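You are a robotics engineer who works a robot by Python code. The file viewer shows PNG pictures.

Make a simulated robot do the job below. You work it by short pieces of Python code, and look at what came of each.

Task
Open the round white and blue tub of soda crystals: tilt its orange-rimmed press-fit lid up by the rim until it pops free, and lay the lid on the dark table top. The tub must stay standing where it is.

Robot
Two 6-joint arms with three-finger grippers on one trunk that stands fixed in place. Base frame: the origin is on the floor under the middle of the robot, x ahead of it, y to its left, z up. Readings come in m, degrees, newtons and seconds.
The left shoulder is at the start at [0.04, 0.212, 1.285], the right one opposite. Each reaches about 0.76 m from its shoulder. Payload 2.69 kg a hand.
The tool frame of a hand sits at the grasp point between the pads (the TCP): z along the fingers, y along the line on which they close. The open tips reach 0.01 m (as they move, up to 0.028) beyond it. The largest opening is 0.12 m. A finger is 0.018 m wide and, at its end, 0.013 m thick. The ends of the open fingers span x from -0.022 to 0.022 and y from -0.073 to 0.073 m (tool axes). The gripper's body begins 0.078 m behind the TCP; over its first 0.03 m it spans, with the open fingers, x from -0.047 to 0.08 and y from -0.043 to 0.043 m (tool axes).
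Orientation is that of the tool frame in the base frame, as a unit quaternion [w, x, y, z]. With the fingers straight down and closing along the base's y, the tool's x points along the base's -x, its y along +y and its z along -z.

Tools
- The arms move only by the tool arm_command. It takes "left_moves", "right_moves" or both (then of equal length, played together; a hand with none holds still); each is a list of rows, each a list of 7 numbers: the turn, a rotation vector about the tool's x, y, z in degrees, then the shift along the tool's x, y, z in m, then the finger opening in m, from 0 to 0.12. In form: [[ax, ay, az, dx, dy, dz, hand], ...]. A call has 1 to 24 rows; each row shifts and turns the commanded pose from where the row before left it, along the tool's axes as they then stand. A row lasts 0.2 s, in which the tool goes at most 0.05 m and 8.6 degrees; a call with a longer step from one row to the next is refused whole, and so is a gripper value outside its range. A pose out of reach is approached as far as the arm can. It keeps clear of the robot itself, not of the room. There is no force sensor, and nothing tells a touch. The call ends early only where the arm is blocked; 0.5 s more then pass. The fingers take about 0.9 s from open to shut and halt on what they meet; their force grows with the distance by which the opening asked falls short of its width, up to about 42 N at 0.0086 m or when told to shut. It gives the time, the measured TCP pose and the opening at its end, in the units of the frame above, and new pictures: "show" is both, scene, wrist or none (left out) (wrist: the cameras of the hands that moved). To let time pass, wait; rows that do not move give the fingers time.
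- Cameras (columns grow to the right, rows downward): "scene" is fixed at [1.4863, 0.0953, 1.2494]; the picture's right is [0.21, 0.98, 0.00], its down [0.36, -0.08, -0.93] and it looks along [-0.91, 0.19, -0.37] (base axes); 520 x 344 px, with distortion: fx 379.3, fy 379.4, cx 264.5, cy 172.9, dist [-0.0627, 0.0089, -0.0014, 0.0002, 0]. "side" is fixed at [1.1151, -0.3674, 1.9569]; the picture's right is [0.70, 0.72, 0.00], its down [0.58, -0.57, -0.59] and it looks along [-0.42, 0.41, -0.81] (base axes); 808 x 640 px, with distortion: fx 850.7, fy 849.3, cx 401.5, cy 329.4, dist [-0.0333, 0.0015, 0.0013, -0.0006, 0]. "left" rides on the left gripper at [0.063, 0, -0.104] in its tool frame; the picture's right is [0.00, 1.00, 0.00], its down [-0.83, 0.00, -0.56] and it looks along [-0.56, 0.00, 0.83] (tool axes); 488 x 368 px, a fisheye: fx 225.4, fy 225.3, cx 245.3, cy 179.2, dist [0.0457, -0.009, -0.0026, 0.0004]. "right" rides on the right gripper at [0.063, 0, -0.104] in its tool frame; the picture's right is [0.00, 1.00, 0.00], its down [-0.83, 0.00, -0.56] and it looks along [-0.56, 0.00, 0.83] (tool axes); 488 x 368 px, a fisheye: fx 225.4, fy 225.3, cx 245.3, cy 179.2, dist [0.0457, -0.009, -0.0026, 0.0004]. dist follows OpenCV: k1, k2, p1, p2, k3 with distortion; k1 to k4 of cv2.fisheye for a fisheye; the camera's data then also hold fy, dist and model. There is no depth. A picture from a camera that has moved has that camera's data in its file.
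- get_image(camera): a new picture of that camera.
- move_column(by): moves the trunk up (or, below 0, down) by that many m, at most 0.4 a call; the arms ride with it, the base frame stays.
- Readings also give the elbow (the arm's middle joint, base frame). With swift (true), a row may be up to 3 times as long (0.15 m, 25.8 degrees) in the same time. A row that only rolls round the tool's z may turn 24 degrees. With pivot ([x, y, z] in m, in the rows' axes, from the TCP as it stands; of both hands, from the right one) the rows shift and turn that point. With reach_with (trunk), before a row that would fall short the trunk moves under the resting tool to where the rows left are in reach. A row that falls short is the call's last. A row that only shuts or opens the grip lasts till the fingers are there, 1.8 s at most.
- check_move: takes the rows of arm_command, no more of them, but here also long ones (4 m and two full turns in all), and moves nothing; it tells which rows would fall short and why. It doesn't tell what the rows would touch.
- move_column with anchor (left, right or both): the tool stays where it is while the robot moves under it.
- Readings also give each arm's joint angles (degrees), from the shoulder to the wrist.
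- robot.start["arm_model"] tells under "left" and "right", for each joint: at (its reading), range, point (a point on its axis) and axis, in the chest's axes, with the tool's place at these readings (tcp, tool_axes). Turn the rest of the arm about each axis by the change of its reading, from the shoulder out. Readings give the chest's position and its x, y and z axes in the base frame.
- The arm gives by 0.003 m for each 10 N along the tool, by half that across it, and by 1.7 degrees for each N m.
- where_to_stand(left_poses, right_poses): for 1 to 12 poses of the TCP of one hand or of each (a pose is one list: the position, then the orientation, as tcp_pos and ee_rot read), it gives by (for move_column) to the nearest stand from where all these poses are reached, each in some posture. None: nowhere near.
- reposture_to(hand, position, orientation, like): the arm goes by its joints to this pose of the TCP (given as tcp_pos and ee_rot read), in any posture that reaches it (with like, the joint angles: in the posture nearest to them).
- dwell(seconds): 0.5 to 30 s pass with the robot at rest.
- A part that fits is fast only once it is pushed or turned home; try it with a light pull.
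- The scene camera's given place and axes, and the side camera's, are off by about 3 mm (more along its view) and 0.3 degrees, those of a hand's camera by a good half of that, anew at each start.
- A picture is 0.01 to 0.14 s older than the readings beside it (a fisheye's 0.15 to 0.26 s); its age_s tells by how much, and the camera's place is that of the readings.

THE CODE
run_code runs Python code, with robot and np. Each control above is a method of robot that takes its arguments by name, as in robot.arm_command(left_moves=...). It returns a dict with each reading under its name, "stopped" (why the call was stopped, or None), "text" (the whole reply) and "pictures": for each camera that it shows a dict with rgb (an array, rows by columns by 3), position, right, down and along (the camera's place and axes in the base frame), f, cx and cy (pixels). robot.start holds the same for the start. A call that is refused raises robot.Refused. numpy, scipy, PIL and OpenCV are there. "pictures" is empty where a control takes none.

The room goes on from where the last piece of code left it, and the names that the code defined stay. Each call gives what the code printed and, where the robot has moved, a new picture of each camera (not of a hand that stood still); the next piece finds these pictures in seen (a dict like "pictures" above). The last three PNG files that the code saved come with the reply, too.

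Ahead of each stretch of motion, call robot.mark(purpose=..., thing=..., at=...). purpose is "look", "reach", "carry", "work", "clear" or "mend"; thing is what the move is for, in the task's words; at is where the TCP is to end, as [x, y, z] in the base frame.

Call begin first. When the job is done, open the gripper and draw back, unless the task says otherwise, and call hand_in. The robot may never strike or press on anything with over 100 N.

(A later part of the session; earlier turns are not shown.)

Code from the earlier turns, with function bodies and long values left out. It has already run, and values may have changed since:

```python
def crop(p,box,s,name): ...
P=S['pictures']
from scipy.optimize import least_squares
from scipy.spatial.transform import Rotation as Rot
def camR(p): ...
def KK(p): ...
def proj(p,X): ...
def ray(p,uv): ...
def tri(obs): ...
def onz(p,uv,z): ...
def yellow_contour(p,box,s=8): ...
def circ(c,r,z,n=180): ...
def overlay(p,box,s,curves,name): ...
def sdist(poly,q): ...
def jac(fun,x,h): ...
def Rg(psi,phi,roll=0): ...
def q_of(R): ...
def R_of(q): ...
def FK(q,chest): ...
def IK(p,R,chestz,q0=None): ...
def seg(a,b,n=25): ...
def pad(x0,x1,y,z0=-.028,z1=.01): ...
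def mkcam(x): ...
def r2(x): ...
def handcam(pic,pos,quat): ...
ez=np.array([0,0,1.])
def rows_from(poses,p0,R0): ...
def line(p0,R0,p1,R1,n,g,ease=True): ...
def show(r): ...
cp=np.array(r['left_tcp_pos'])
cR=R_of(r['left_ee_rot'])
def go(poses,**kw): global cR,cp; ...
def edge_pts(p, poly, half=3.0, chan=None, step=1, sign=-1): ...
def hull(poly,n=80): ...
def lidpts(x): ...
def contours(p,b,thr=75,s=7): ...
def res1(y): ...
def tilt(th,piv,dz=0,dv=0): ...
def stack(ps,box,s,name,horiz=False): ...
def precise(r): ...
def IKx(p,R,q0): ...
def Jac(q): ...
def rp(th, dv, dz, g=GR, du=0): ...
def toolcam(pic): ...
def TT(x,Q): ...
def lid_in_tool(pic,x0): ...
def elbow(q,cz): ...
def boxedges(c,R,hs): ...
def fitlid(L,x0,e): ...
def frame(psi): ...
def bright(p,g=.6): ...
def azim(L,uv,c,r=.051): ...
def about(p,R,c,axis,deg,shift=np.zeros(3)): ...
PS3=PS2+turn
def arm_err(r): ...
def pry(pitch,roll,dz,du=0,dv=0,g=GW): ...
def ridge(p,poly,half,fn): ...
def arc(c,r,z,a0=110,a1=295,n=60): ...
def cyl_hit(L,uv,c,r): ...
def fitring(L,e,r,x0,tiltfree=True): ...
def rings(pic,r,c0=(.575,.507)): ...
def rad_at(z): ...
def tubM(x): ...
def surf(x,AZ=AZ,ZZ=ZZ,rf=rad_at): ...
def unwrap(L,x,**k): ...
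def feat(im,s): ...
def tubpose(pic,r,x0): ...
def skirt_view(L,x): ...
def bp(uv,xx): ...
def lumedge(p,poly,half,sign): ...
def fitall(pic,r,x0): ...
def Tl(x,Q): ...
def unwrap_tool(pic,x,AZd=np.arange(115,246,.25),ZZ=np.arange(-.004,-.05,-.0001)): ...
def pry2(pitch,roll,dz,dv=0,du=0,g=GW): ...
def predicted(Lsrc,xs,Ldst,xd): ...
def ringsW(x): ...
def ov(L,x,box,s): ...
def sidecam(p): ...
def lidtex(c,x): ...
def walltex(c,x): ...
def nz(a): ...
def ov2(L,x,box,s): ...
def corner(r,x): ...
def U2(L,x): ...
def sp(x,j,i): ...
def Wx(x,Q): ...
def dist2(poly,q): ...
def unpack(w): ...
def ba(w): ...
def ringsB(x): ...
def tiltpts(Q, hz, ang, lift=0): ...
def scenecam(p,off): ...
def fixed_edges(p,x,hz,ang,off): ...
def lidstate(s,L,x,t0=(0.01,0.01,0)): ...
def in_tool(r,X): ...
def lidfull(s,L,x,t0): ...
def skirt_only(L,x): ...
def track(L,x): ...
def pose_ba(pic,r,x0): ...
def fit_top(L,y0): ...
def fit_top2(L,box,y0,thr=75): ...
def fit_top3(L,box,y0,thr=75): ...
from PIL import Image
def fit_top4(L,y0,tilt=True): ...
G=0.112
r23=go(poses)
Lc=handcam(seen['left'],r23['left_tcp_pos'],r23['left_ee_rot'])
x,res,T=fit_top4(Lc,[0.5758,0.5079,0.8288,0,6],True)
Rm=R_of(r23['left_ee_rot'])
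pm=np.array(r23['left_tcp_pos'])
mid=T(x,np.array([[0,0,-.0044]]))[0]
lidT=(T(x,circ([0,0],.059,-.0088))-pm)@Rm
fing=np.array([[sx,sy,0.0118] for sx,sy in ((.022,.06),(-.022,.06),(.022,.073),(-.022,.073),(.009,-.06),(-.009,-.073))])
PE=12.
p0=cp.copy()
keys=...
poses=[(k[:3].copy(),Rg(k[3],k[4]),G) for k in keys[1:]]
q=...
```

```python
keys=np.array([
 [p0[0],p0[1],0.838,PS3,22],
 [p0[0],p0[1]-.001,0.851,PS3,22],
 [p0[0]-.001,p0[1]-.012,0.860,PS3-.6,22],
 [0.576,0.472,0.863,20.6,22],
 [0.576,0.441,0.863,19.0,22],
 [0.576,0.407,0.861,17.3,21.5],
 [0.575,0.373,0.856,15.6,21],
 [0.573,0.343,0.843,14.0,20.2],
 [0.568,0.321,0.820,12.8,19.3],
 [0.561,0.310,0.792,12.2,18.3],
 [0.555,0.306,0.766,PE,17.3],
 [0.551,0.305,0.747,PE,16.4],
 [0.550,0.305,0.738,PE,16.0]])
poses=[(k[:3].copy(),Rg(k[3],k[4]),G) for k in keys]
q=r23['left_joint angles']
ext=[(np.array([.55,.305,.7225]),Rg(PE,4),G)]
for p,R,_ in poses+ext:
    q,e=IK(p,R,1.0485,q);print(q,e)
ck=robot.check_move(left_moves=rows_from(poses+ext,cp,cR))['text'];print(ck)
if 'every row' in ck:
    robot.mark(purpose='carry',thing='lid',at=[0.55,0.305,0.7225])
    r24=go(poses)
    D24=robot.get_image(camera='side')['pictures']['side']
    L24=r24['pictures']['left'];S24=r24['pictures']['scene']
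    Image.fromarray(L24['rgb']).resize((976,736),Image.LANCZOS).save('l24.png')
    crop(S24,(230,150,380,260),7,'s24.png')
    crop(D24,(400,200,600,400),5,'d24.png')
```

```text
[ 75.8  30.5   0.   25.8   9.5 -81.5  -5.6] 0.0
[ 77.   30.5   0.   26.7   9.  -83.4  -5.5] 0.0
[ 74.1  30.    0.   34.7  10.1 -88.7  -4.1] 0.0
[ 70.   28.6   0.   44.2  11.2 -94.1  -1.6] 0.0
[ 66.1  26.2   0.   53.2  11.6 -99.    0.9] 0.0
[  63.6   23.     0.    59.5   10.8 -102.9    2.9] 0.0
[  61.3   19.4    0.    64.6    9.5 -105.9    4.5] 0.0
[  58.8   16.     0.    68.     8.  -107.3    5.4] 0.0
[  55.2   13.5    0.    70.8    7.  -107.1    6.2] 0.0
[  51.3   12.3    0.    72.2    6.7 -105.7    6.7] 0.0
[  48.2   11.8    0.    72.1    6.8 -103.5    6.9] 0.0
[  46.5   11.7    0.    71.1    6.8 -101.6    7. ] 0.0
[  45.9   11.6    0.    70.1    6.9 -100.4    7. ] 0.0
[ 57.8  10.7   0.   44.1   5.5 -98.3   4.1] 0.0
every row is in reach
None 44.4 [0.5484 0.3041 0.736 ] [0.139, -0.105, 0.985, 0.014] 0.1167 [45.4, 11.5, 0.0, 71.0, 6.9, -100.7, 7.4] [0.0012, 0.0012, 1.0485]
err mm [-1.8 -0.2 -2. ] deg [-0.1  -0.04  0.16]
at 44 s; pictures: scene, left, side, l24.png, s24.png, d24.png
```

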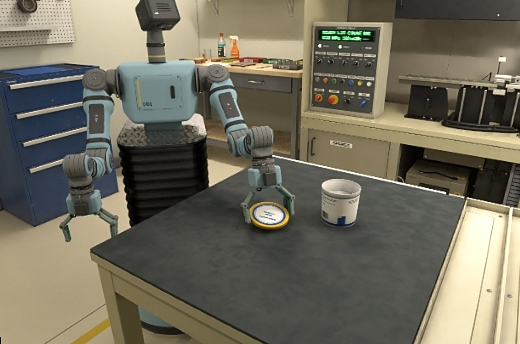

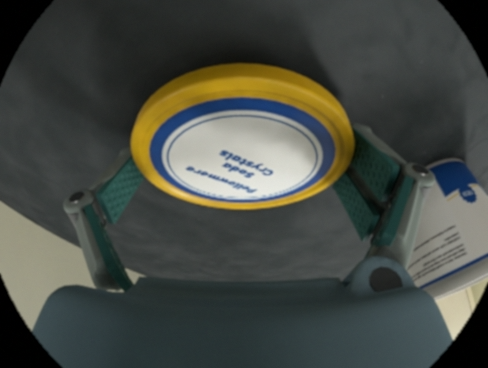

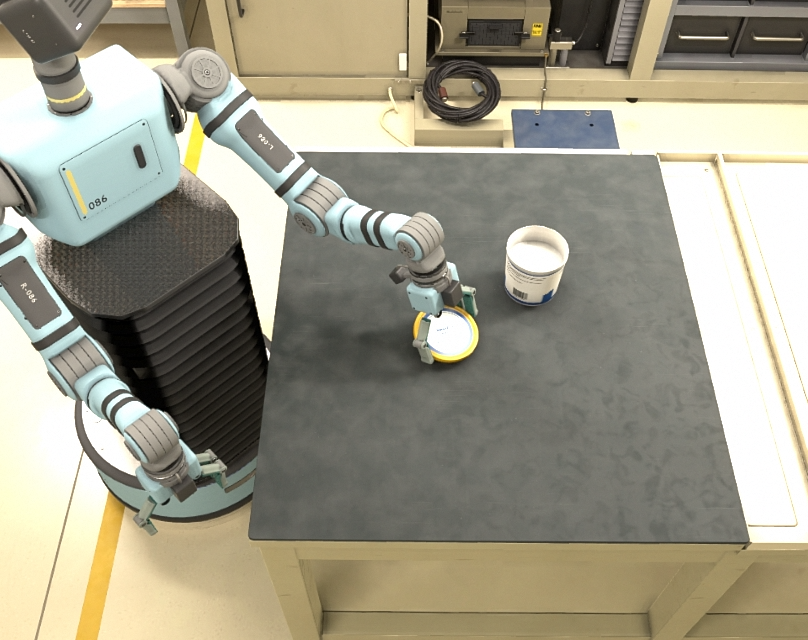

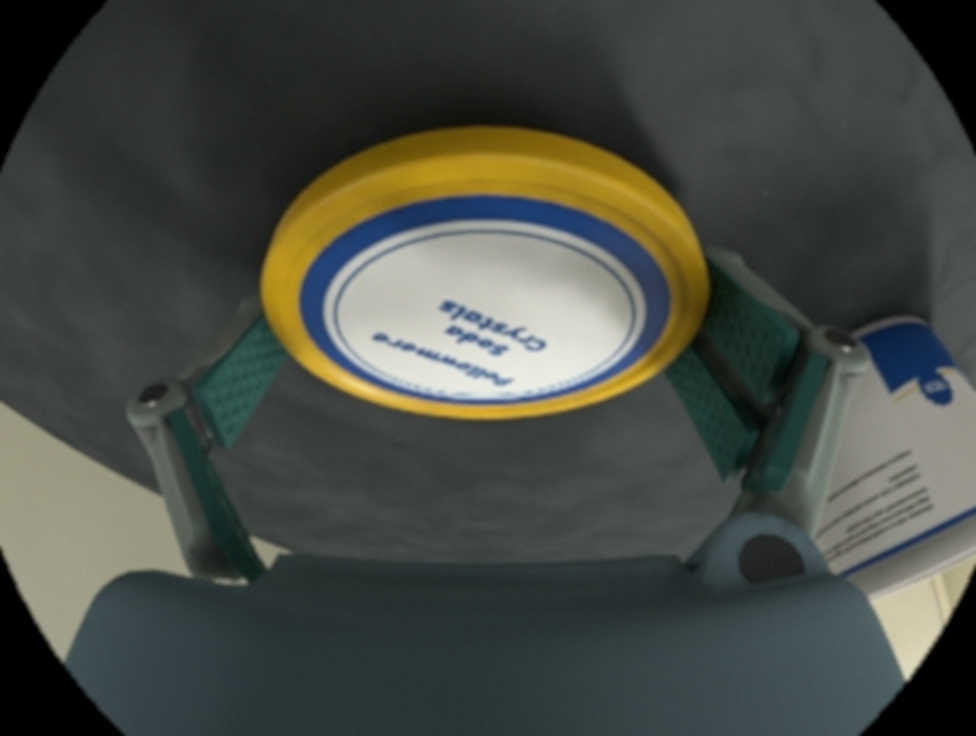

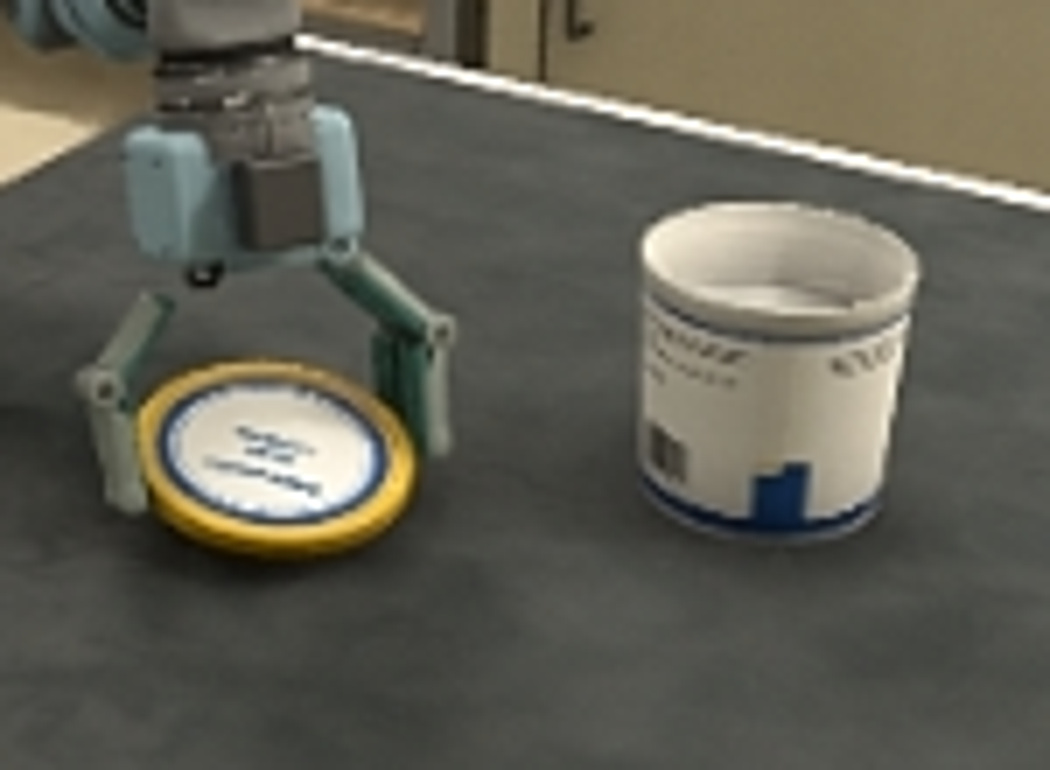

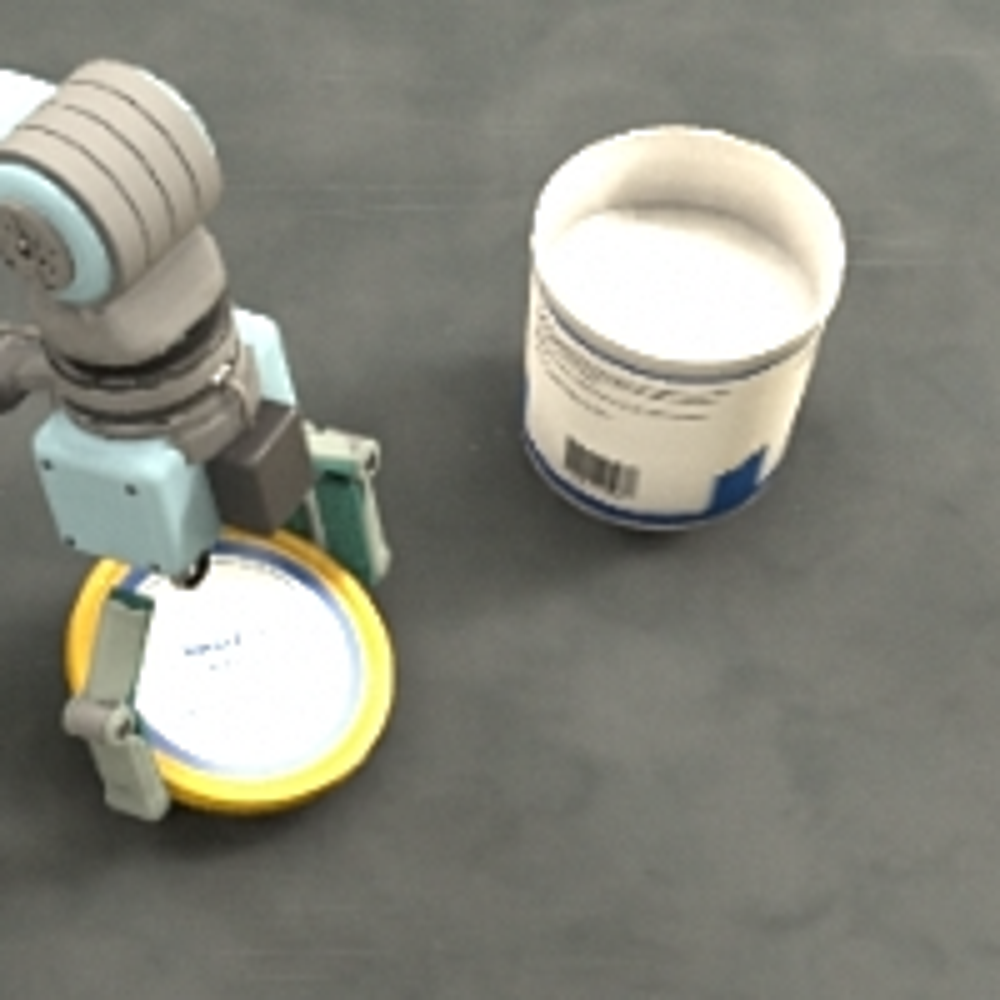

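```python
poses=[(np.array([0.550,0.305,z]),Rg(PE,ph),G) for z,ph in ((0.7325,15.3),(0.7285,13.5),(0.7265,10.5),(0.725,7),(0.724,4),(0.7235,2.5))]
ck=robot.check_move(left_moves=rows_from(poses,cp,cR))['text'];print(ck)
if 'every row' in ck:
    robot.mark(purpose='carry',thing='lid',at=[0.55,0.305,0.7235])
    r25=go(poses)
    D25=robot.get_image(camera='side')['pictures']['side']
    L25=r25['pictures']['left'];S25=r25['pictures']['scene']
    Image.fromarray(L25['rgb']).resize((976,736),Image.LANCZOS).save('l25.png')
    stack([S24,S25],(230,170,310,250),7,'s25.png',True)
    stack([D24,D25],(400,280,500,385),6,'d25.png',True)
```

```text
every row is in reach
None 45.9 [0.5467 0.3044 0.7233] [0.022, -0.106, 0.994, 0.003] 0.1167 [59.0, 10.6, 0.0, 42.1, 5.4, -99.0, 4.1] [0.0012, 0.0012, 1.0485]
err mm [-3.3  0.7 -0.2] deg [ 0.07 -0.06  0.18]
at 46 s; pictures: scene, left, side, l25.png, s25.png, d25.png
```

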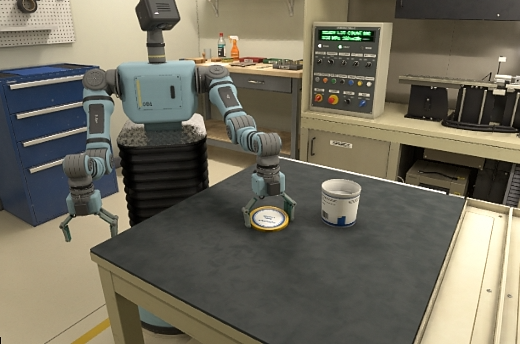

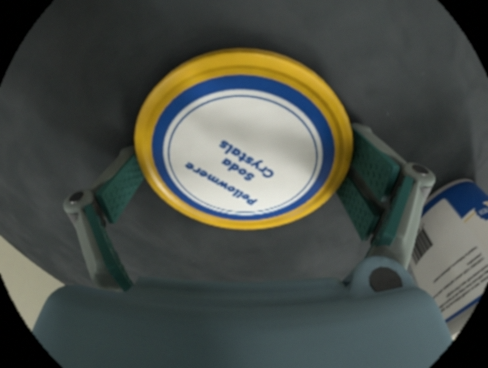

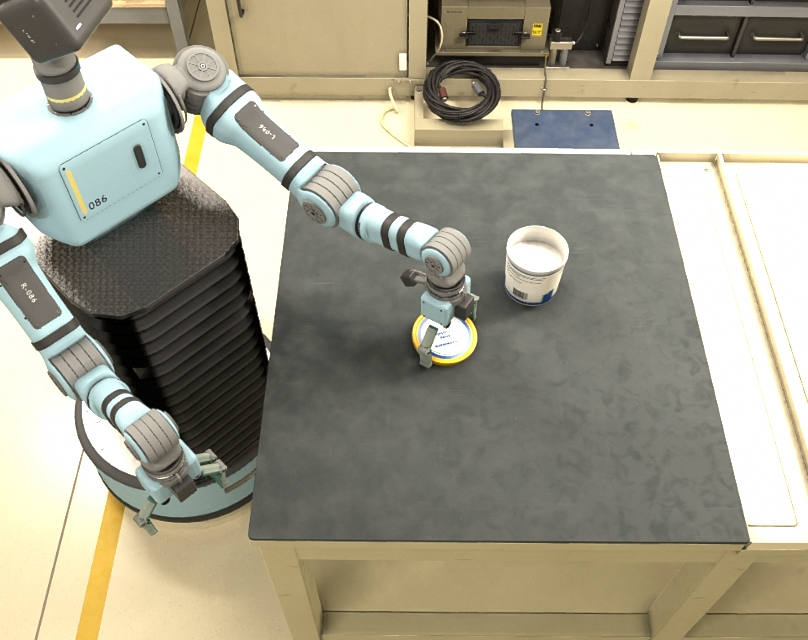

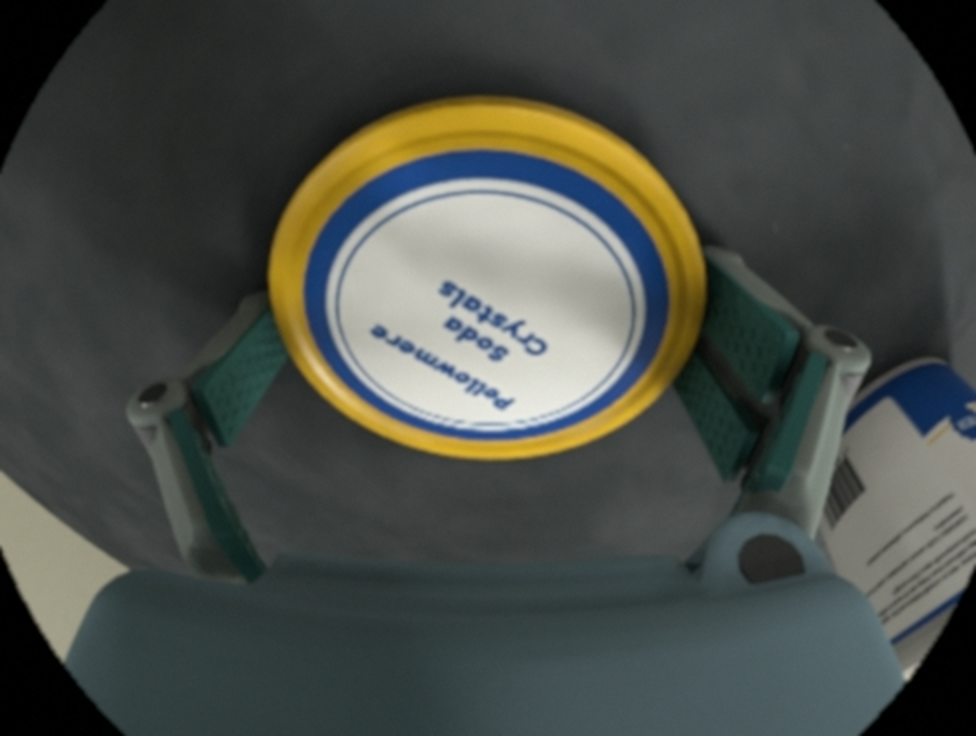

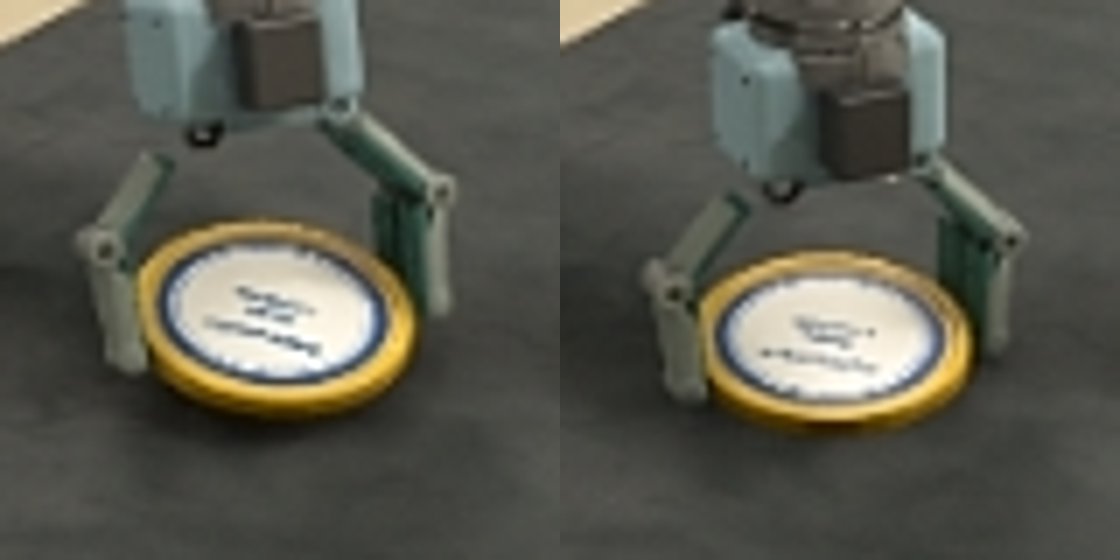

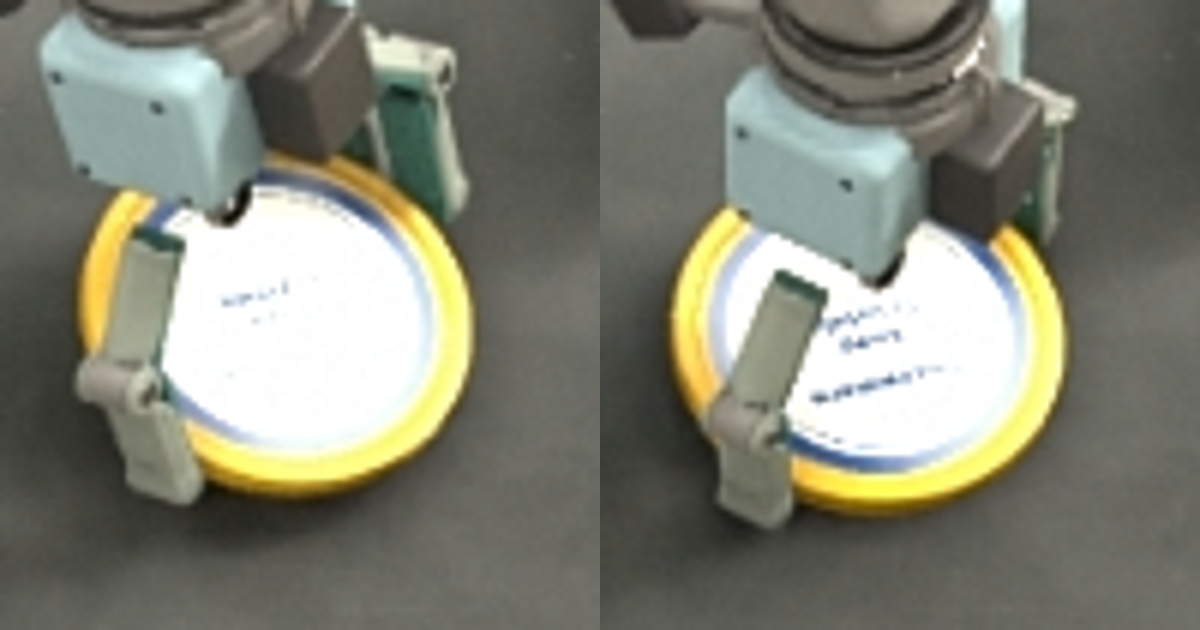

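```python
def fit_lid(L,y0):
    T=lambda y,Q:Q@Rot.from_rotvec(np.radians(y[3])*u4+np.radians(y[4])*v4).as_matrix().T+y[:3]
    y=np.array(y0,float)
    M1=lidpts([0,0,.0578,0,.0088]);M2=circ([0,0],.0484,-.0015)
    for half in (8,6,4,3,2):
        e1=edge_pts(L,hull(proj(L,T(y,M1))),half);e2=edge_pts(L,hull(proj(L,T(y,M2))),half,sign=1)
        fn=lambda z:np.r_[sdist(proj(L,T(z,M1)),e1),sdist(proj(L,T(z,M2)),e2)]
        hh=[2e-4]*3+[.2]*2
        o_=least_squares(fn,y,jac=lambda z:jac(fn,z,hh),x_scale=hh,loss='cauchy',f_scale=.4);y=o_.x
    return y,np.median(abs(o_.fun)),T
u4=np.array([np.cos(np.radians(PE)),np.sin(np.radians(PE)),0]);v4=np.cross(ez,u4)
Lc=handcam(seen['left'],r25['left_tcp_pos'],r25['left_ee_rot'])
x,res,T=fit_lid(Lc,[0.5465,0.3044,0.724,0,7])
Rm=R_of(r25['left_ee_rot']);pm=np.array(r25['left_tcp_pos'])
mid=T(x,np.array([[0,0,-.0044]]))[0]
B=T(x,circ([0,0],.059,-.0088))
print(x.round(4),res,'rim middle in tool',((mid-pm)@Rm*1000).round(1),'bottom edge z',B[:,2].min().round(4),B[:,2].mean().round(4),B[:,2].max().round(4),'finger low',(fing@Rm.T+pm)[:,2].min().round(4))
overlay(Lc,(110,30,380,245),4,[T(x,circ([0,0],.0578,0)),T(x,circ([0,0],.0578,-.0088)),T(x,circ([0,0],.0484,-.0015))],'o1.png')
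```

```text
[0.5455 0.304  0.7254 1.8742 7.9185] 0.19426763267138056 rim middle in tool [1.9 0.  2.2] bottom edge z 0.7083 0.7167 0.725 finger low 0.7106
at 46 s; pictures: o1.png
```

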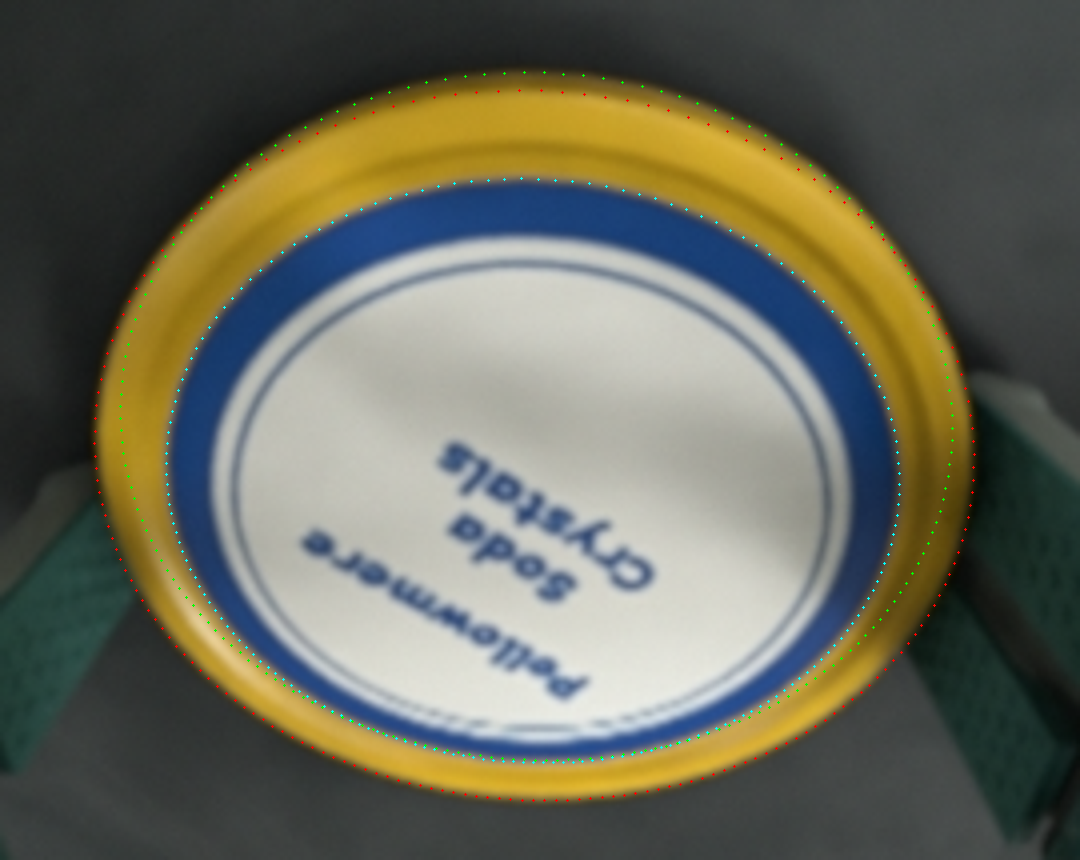

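```python
pl=np.array([0.550,0.305,0.7220]);Rl=Rg(PE,2.0)
robot.mark(purpose='clear',thing='lid',at=[0.55,0.305,0.722])
r26=go([(pl,Rl,G),(pl,Rl,0.12),(pl,Rl,0.12)])
D26=robot.get_image(camera='side')['pictures']['side']
L26=robot.get_image(camera='left')['pictures']['left'];S26=r26['pictures']['scene']
Lc=handcam(L26,r26['left_tcp_pos'],r26['left_ee_rot'])
x,res,T=fit_lid(Lc,[0.5455,0.304,0.718,0,1])
Rm=R_of(r26['left_ee_rot']);pm=np.array(r26['left_tcp_pos'])
mid=T(x,np.array([[0,0,-.0044]]))[0]
B=T(x,circ([0,0],.059,-.0088))
print(x.round(4),res,'rim middle in tool',((mid-pm)@Rm*1000).round(1),'bottom edge z',B[:,2].min().round(4),B[:,2].mean().round(4),B[:,2].max().round(4))
overlay(Lc,(110,30,380,245),4,[T(x,circ([0,0],.0578,0)),T(x,circ([0,0],.0578,-.0088)),T(x,circ([0,0],.0484,-.0015))],'o1.png')
stack([S25,S26],(230,170,310,250),7,'s26.png',True)
stack([D25,D26],(400,280,500,385),6,'d26.png',True)
```

```text
None 46.6 [0.5483 0.3034 0.7231] [0.015, -0.106, 0.994, -0.001] 0.1204 [60.8, 10.6, 0.0, 38.2, 5.4, -97.5, 3.7] [0.0012, 0.0011, 1.0485]
err mm [-2.2 -0.8  1.1] deg [-0.24  0.35  0.17]
[ 0.5458  0.3025  0.72   -0.1336  0.5356] 0.2016113889236109 rim middle in tool [ 2.9 -0.4  7.4] bottom edge z 0.7107 0.7112 0.7118
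at 47 s; pictures: scene, left, side, o1.png, s26.png, d26.png
```

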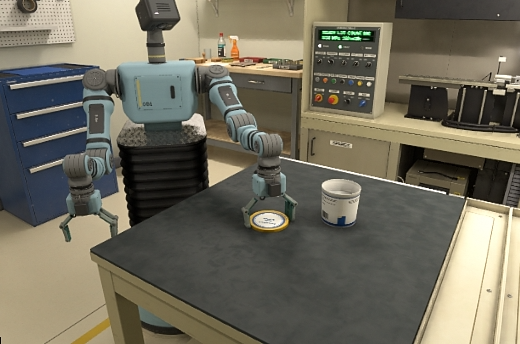

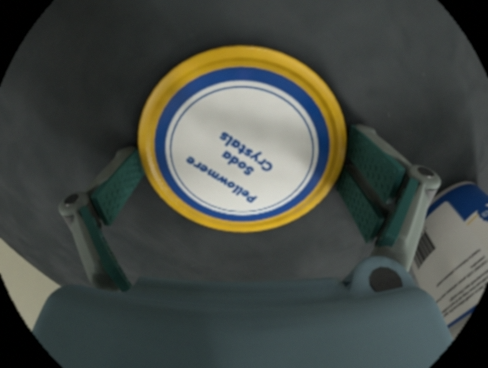

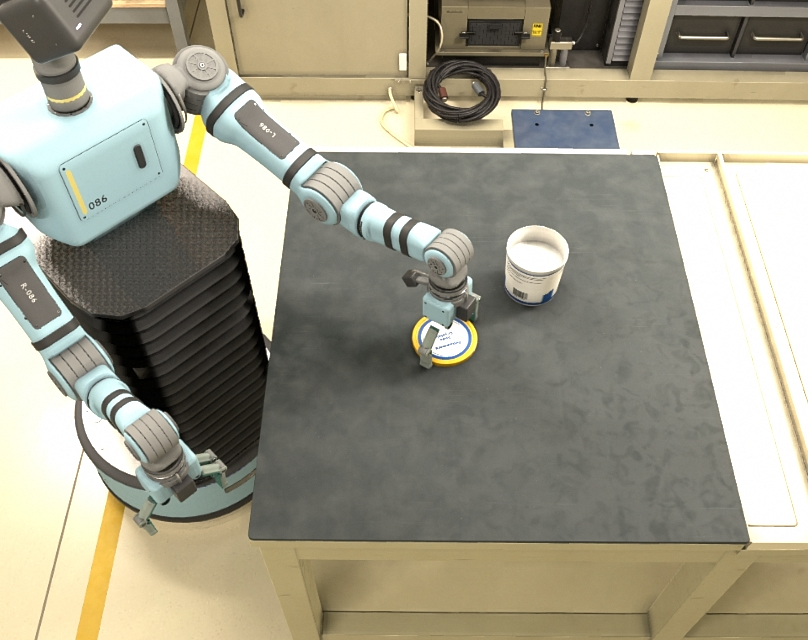

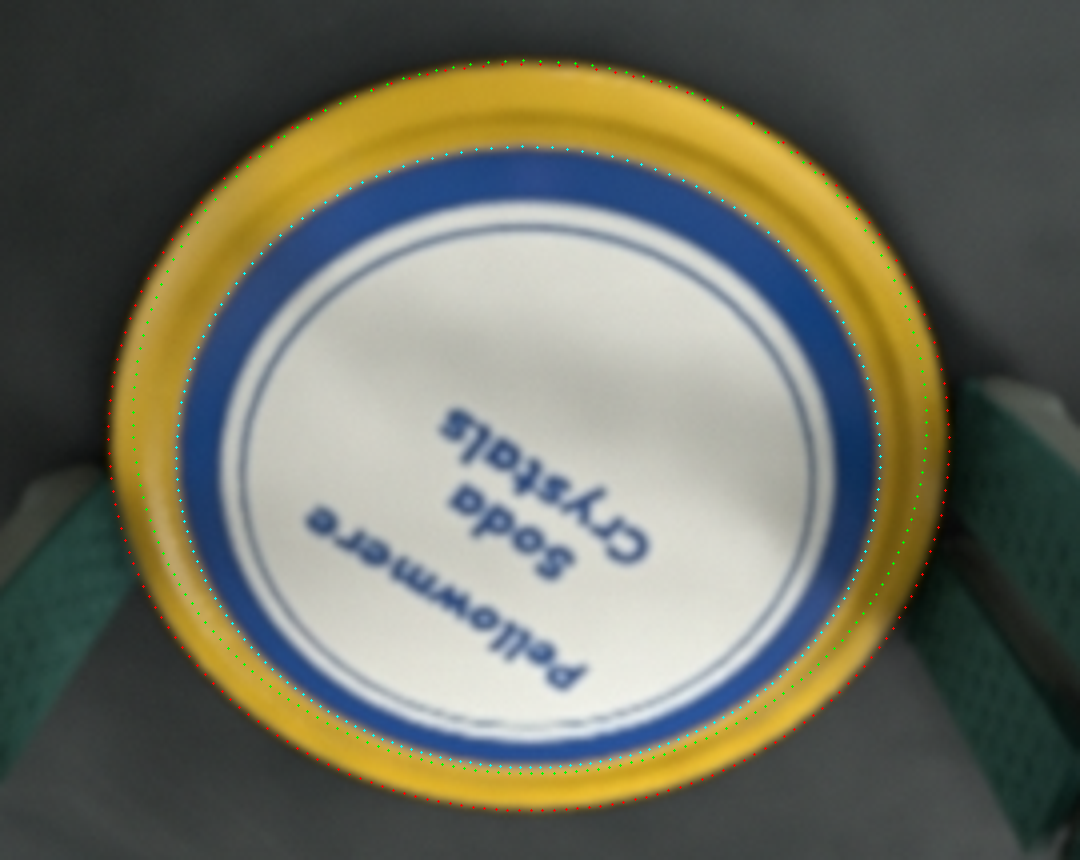

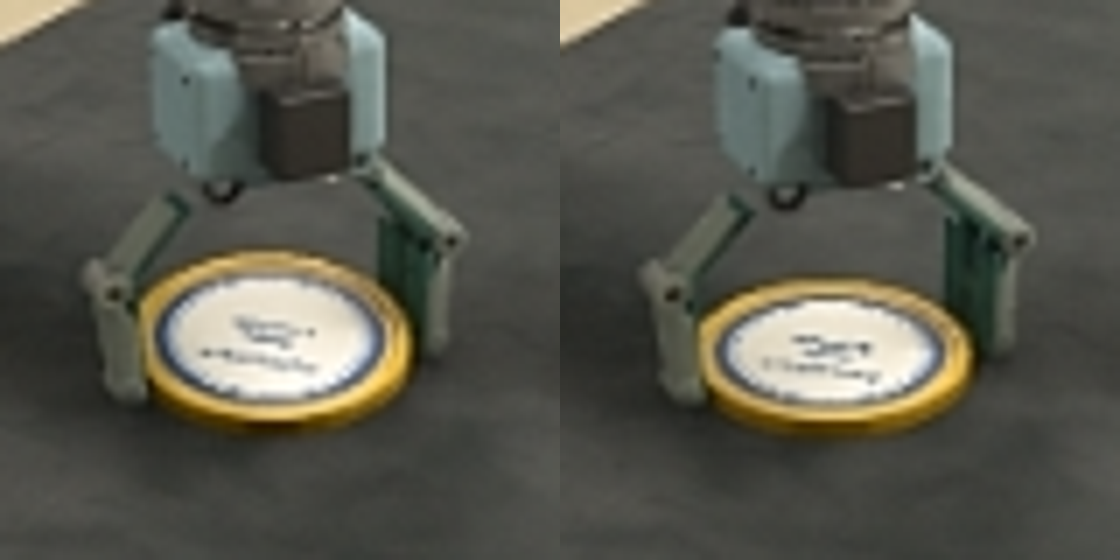

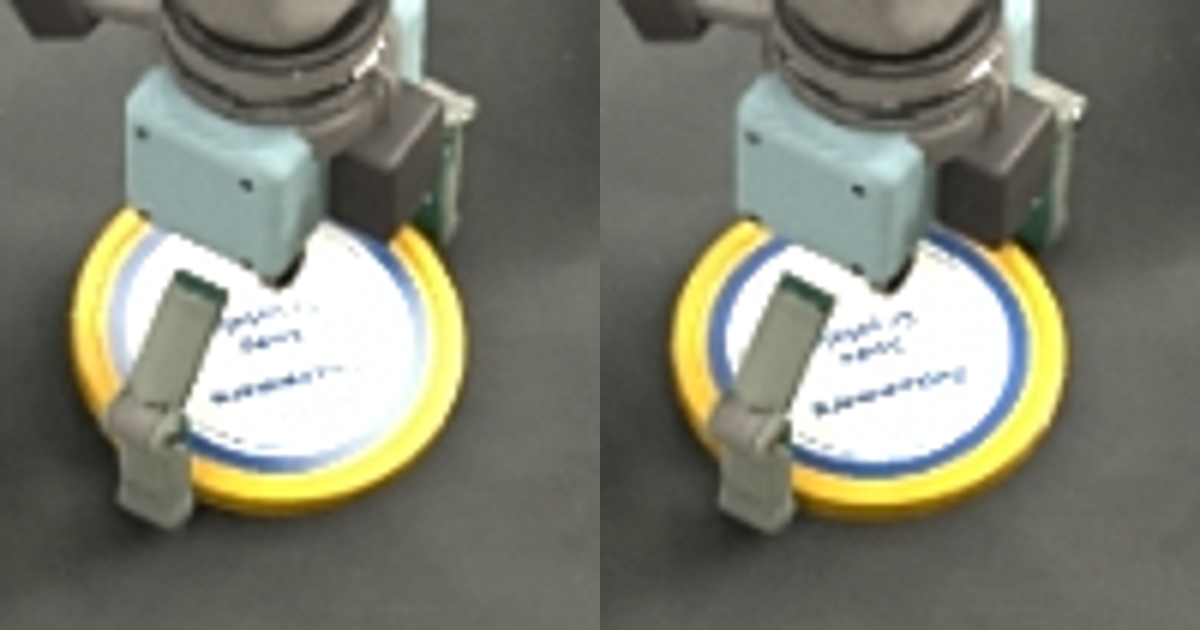

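```python
keys=[(0.550,0.305,0.728,2),(0.550,0.305,0.740,2),(0.549,0.303,0.762,6),(0.546,0.296,0.790,13),(0.542,0.286,0.816,21),(0.538,0.277,0.834,28),(0.536,0.273,0.842,32)]
poses=[(np.array(k[:3]),Rg(PE,k[3]),0.12) for k in keys]
q=r26['left_joint angles']
for p,R,_ in poses:
    q,e=IK(p,R,1.0485,q);print(q,e)
ck=robot.check_move(left_moves=rows_from(poses,cp,cR))['text'];print(ck)
if 'every row' in ck:
    robot.mark(purpose='clear',thing='lid',at=list(keys[-1][:3]))
    r27=go(poses)
    D27=robot.get_image(camera='side')['pictures']['side']
    L27=robot.get_image(camera='left')['pictures']['left'];S27=r27['pictures']['scene']
    Lc=handcam(L27,r27['left_tcp_pos'],r27['left_ee_rot'])
    try:
        x,res,T=fit_lid(Lc,[0.5458,0.3025,0.718,0,0]);print(x.round(4),res)
    except Exception as e: print(e)
    stack([P['scene'],S27],(235,165,375,250),5,'s27.png',True)
    stack([P['side'],D27],(400,205,590,385),4,'d27.png',True)
```

```text
[ 61.1  10.6   0.   38.7   5.1 -98.1   3.6] 0.0
[  61.5   10.7    0.    40.6    5.1 -100.5    3.7] 0.0
[  57.3   11.     0.    54.6    5.8 -106.3    5. ] 0.0
[  52.3   10.8    0.    71.3    6.  -111.     7. ] 0.0
[  48.1    9.8    0.    85.6    4.8 -113.1    8.6] 0.0
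[  44.7    8.5    0.    95.8    2.7 -112.9    9.2] 0.0
[  42.6    7.7    0.   100.8    1.3 -111.9    9.2] 0.0
every row is in reach
None 48.5 [0.5332 0.274  0.8437] [0.275, -0.102, 0.955, 0.029] 0.1204 [42.5, 7.9, 0.0, 101.7, 1.6, -112.6, 9.5] [0.001, 0.0011, 1.0485]
err mm [-2.2  2.   1.7] deg [-0.06 -0.11  0.18]
[ 0.5472  0.3025  0.7216 -0.3313 -0.5192] 0.25813713161391005
at 48 s; pictures: scene, left, side, s27.png, d27.png
```

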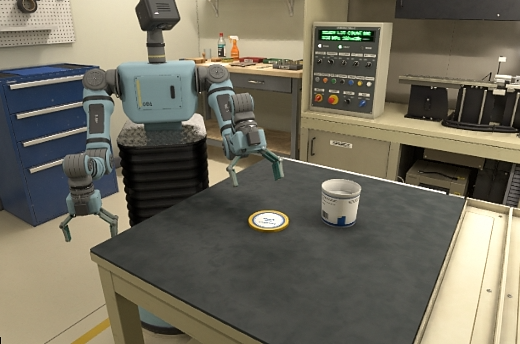

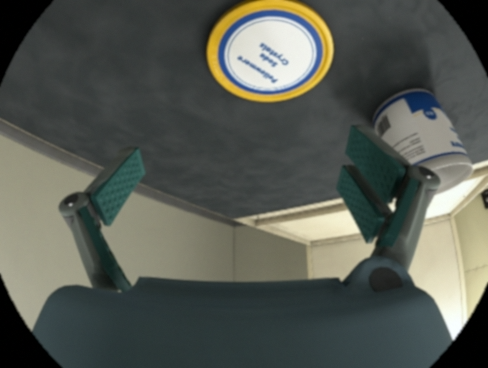

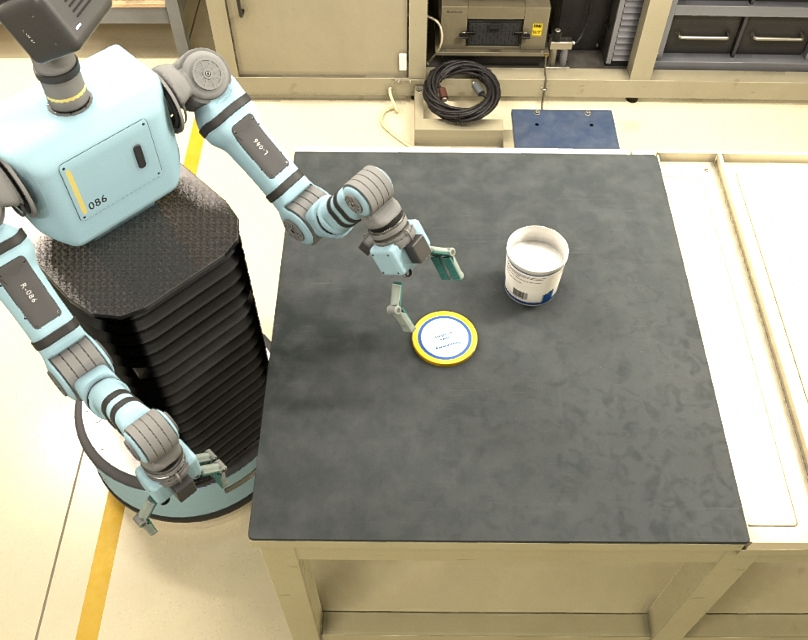

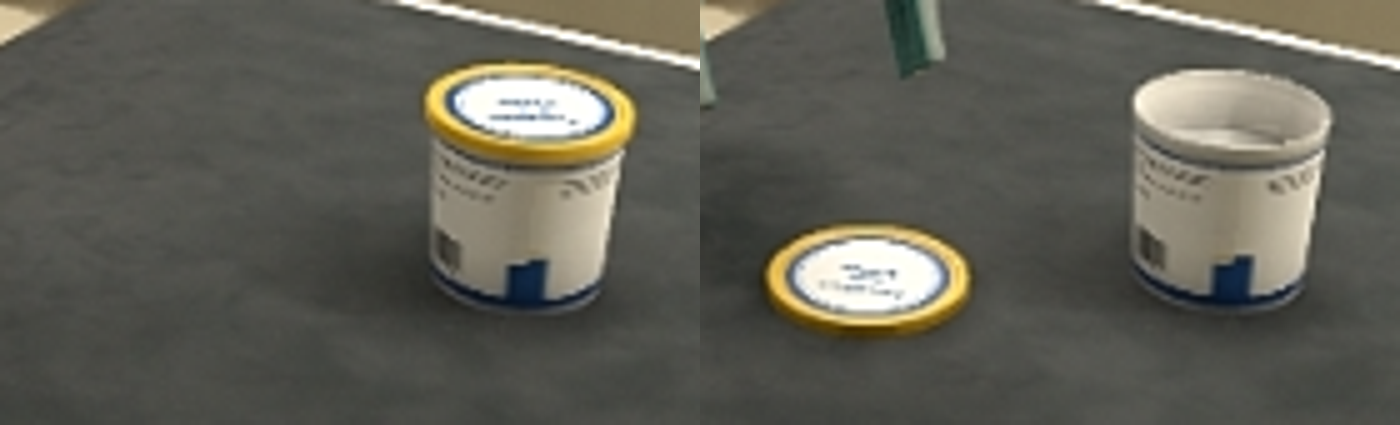

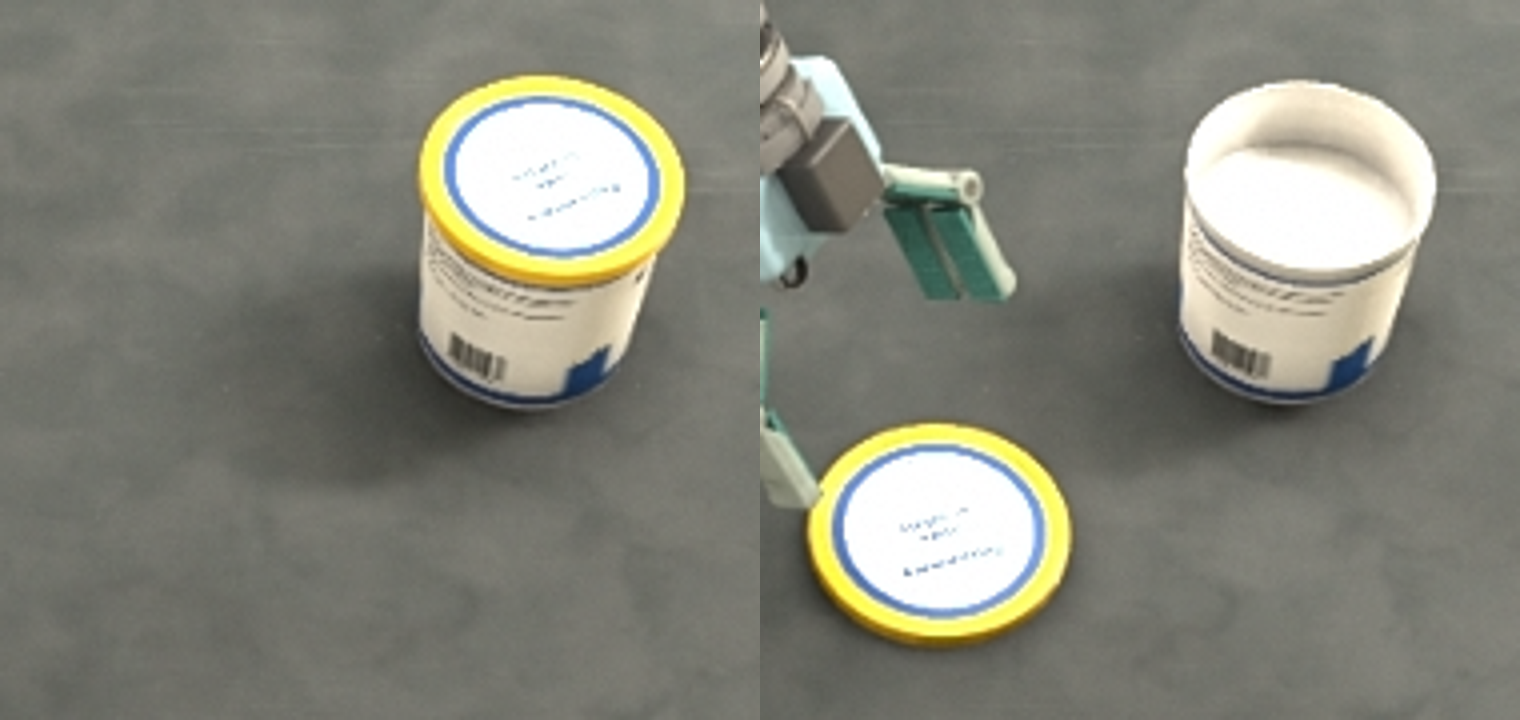

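Request:
hand_in()

```text
Handed in.
```

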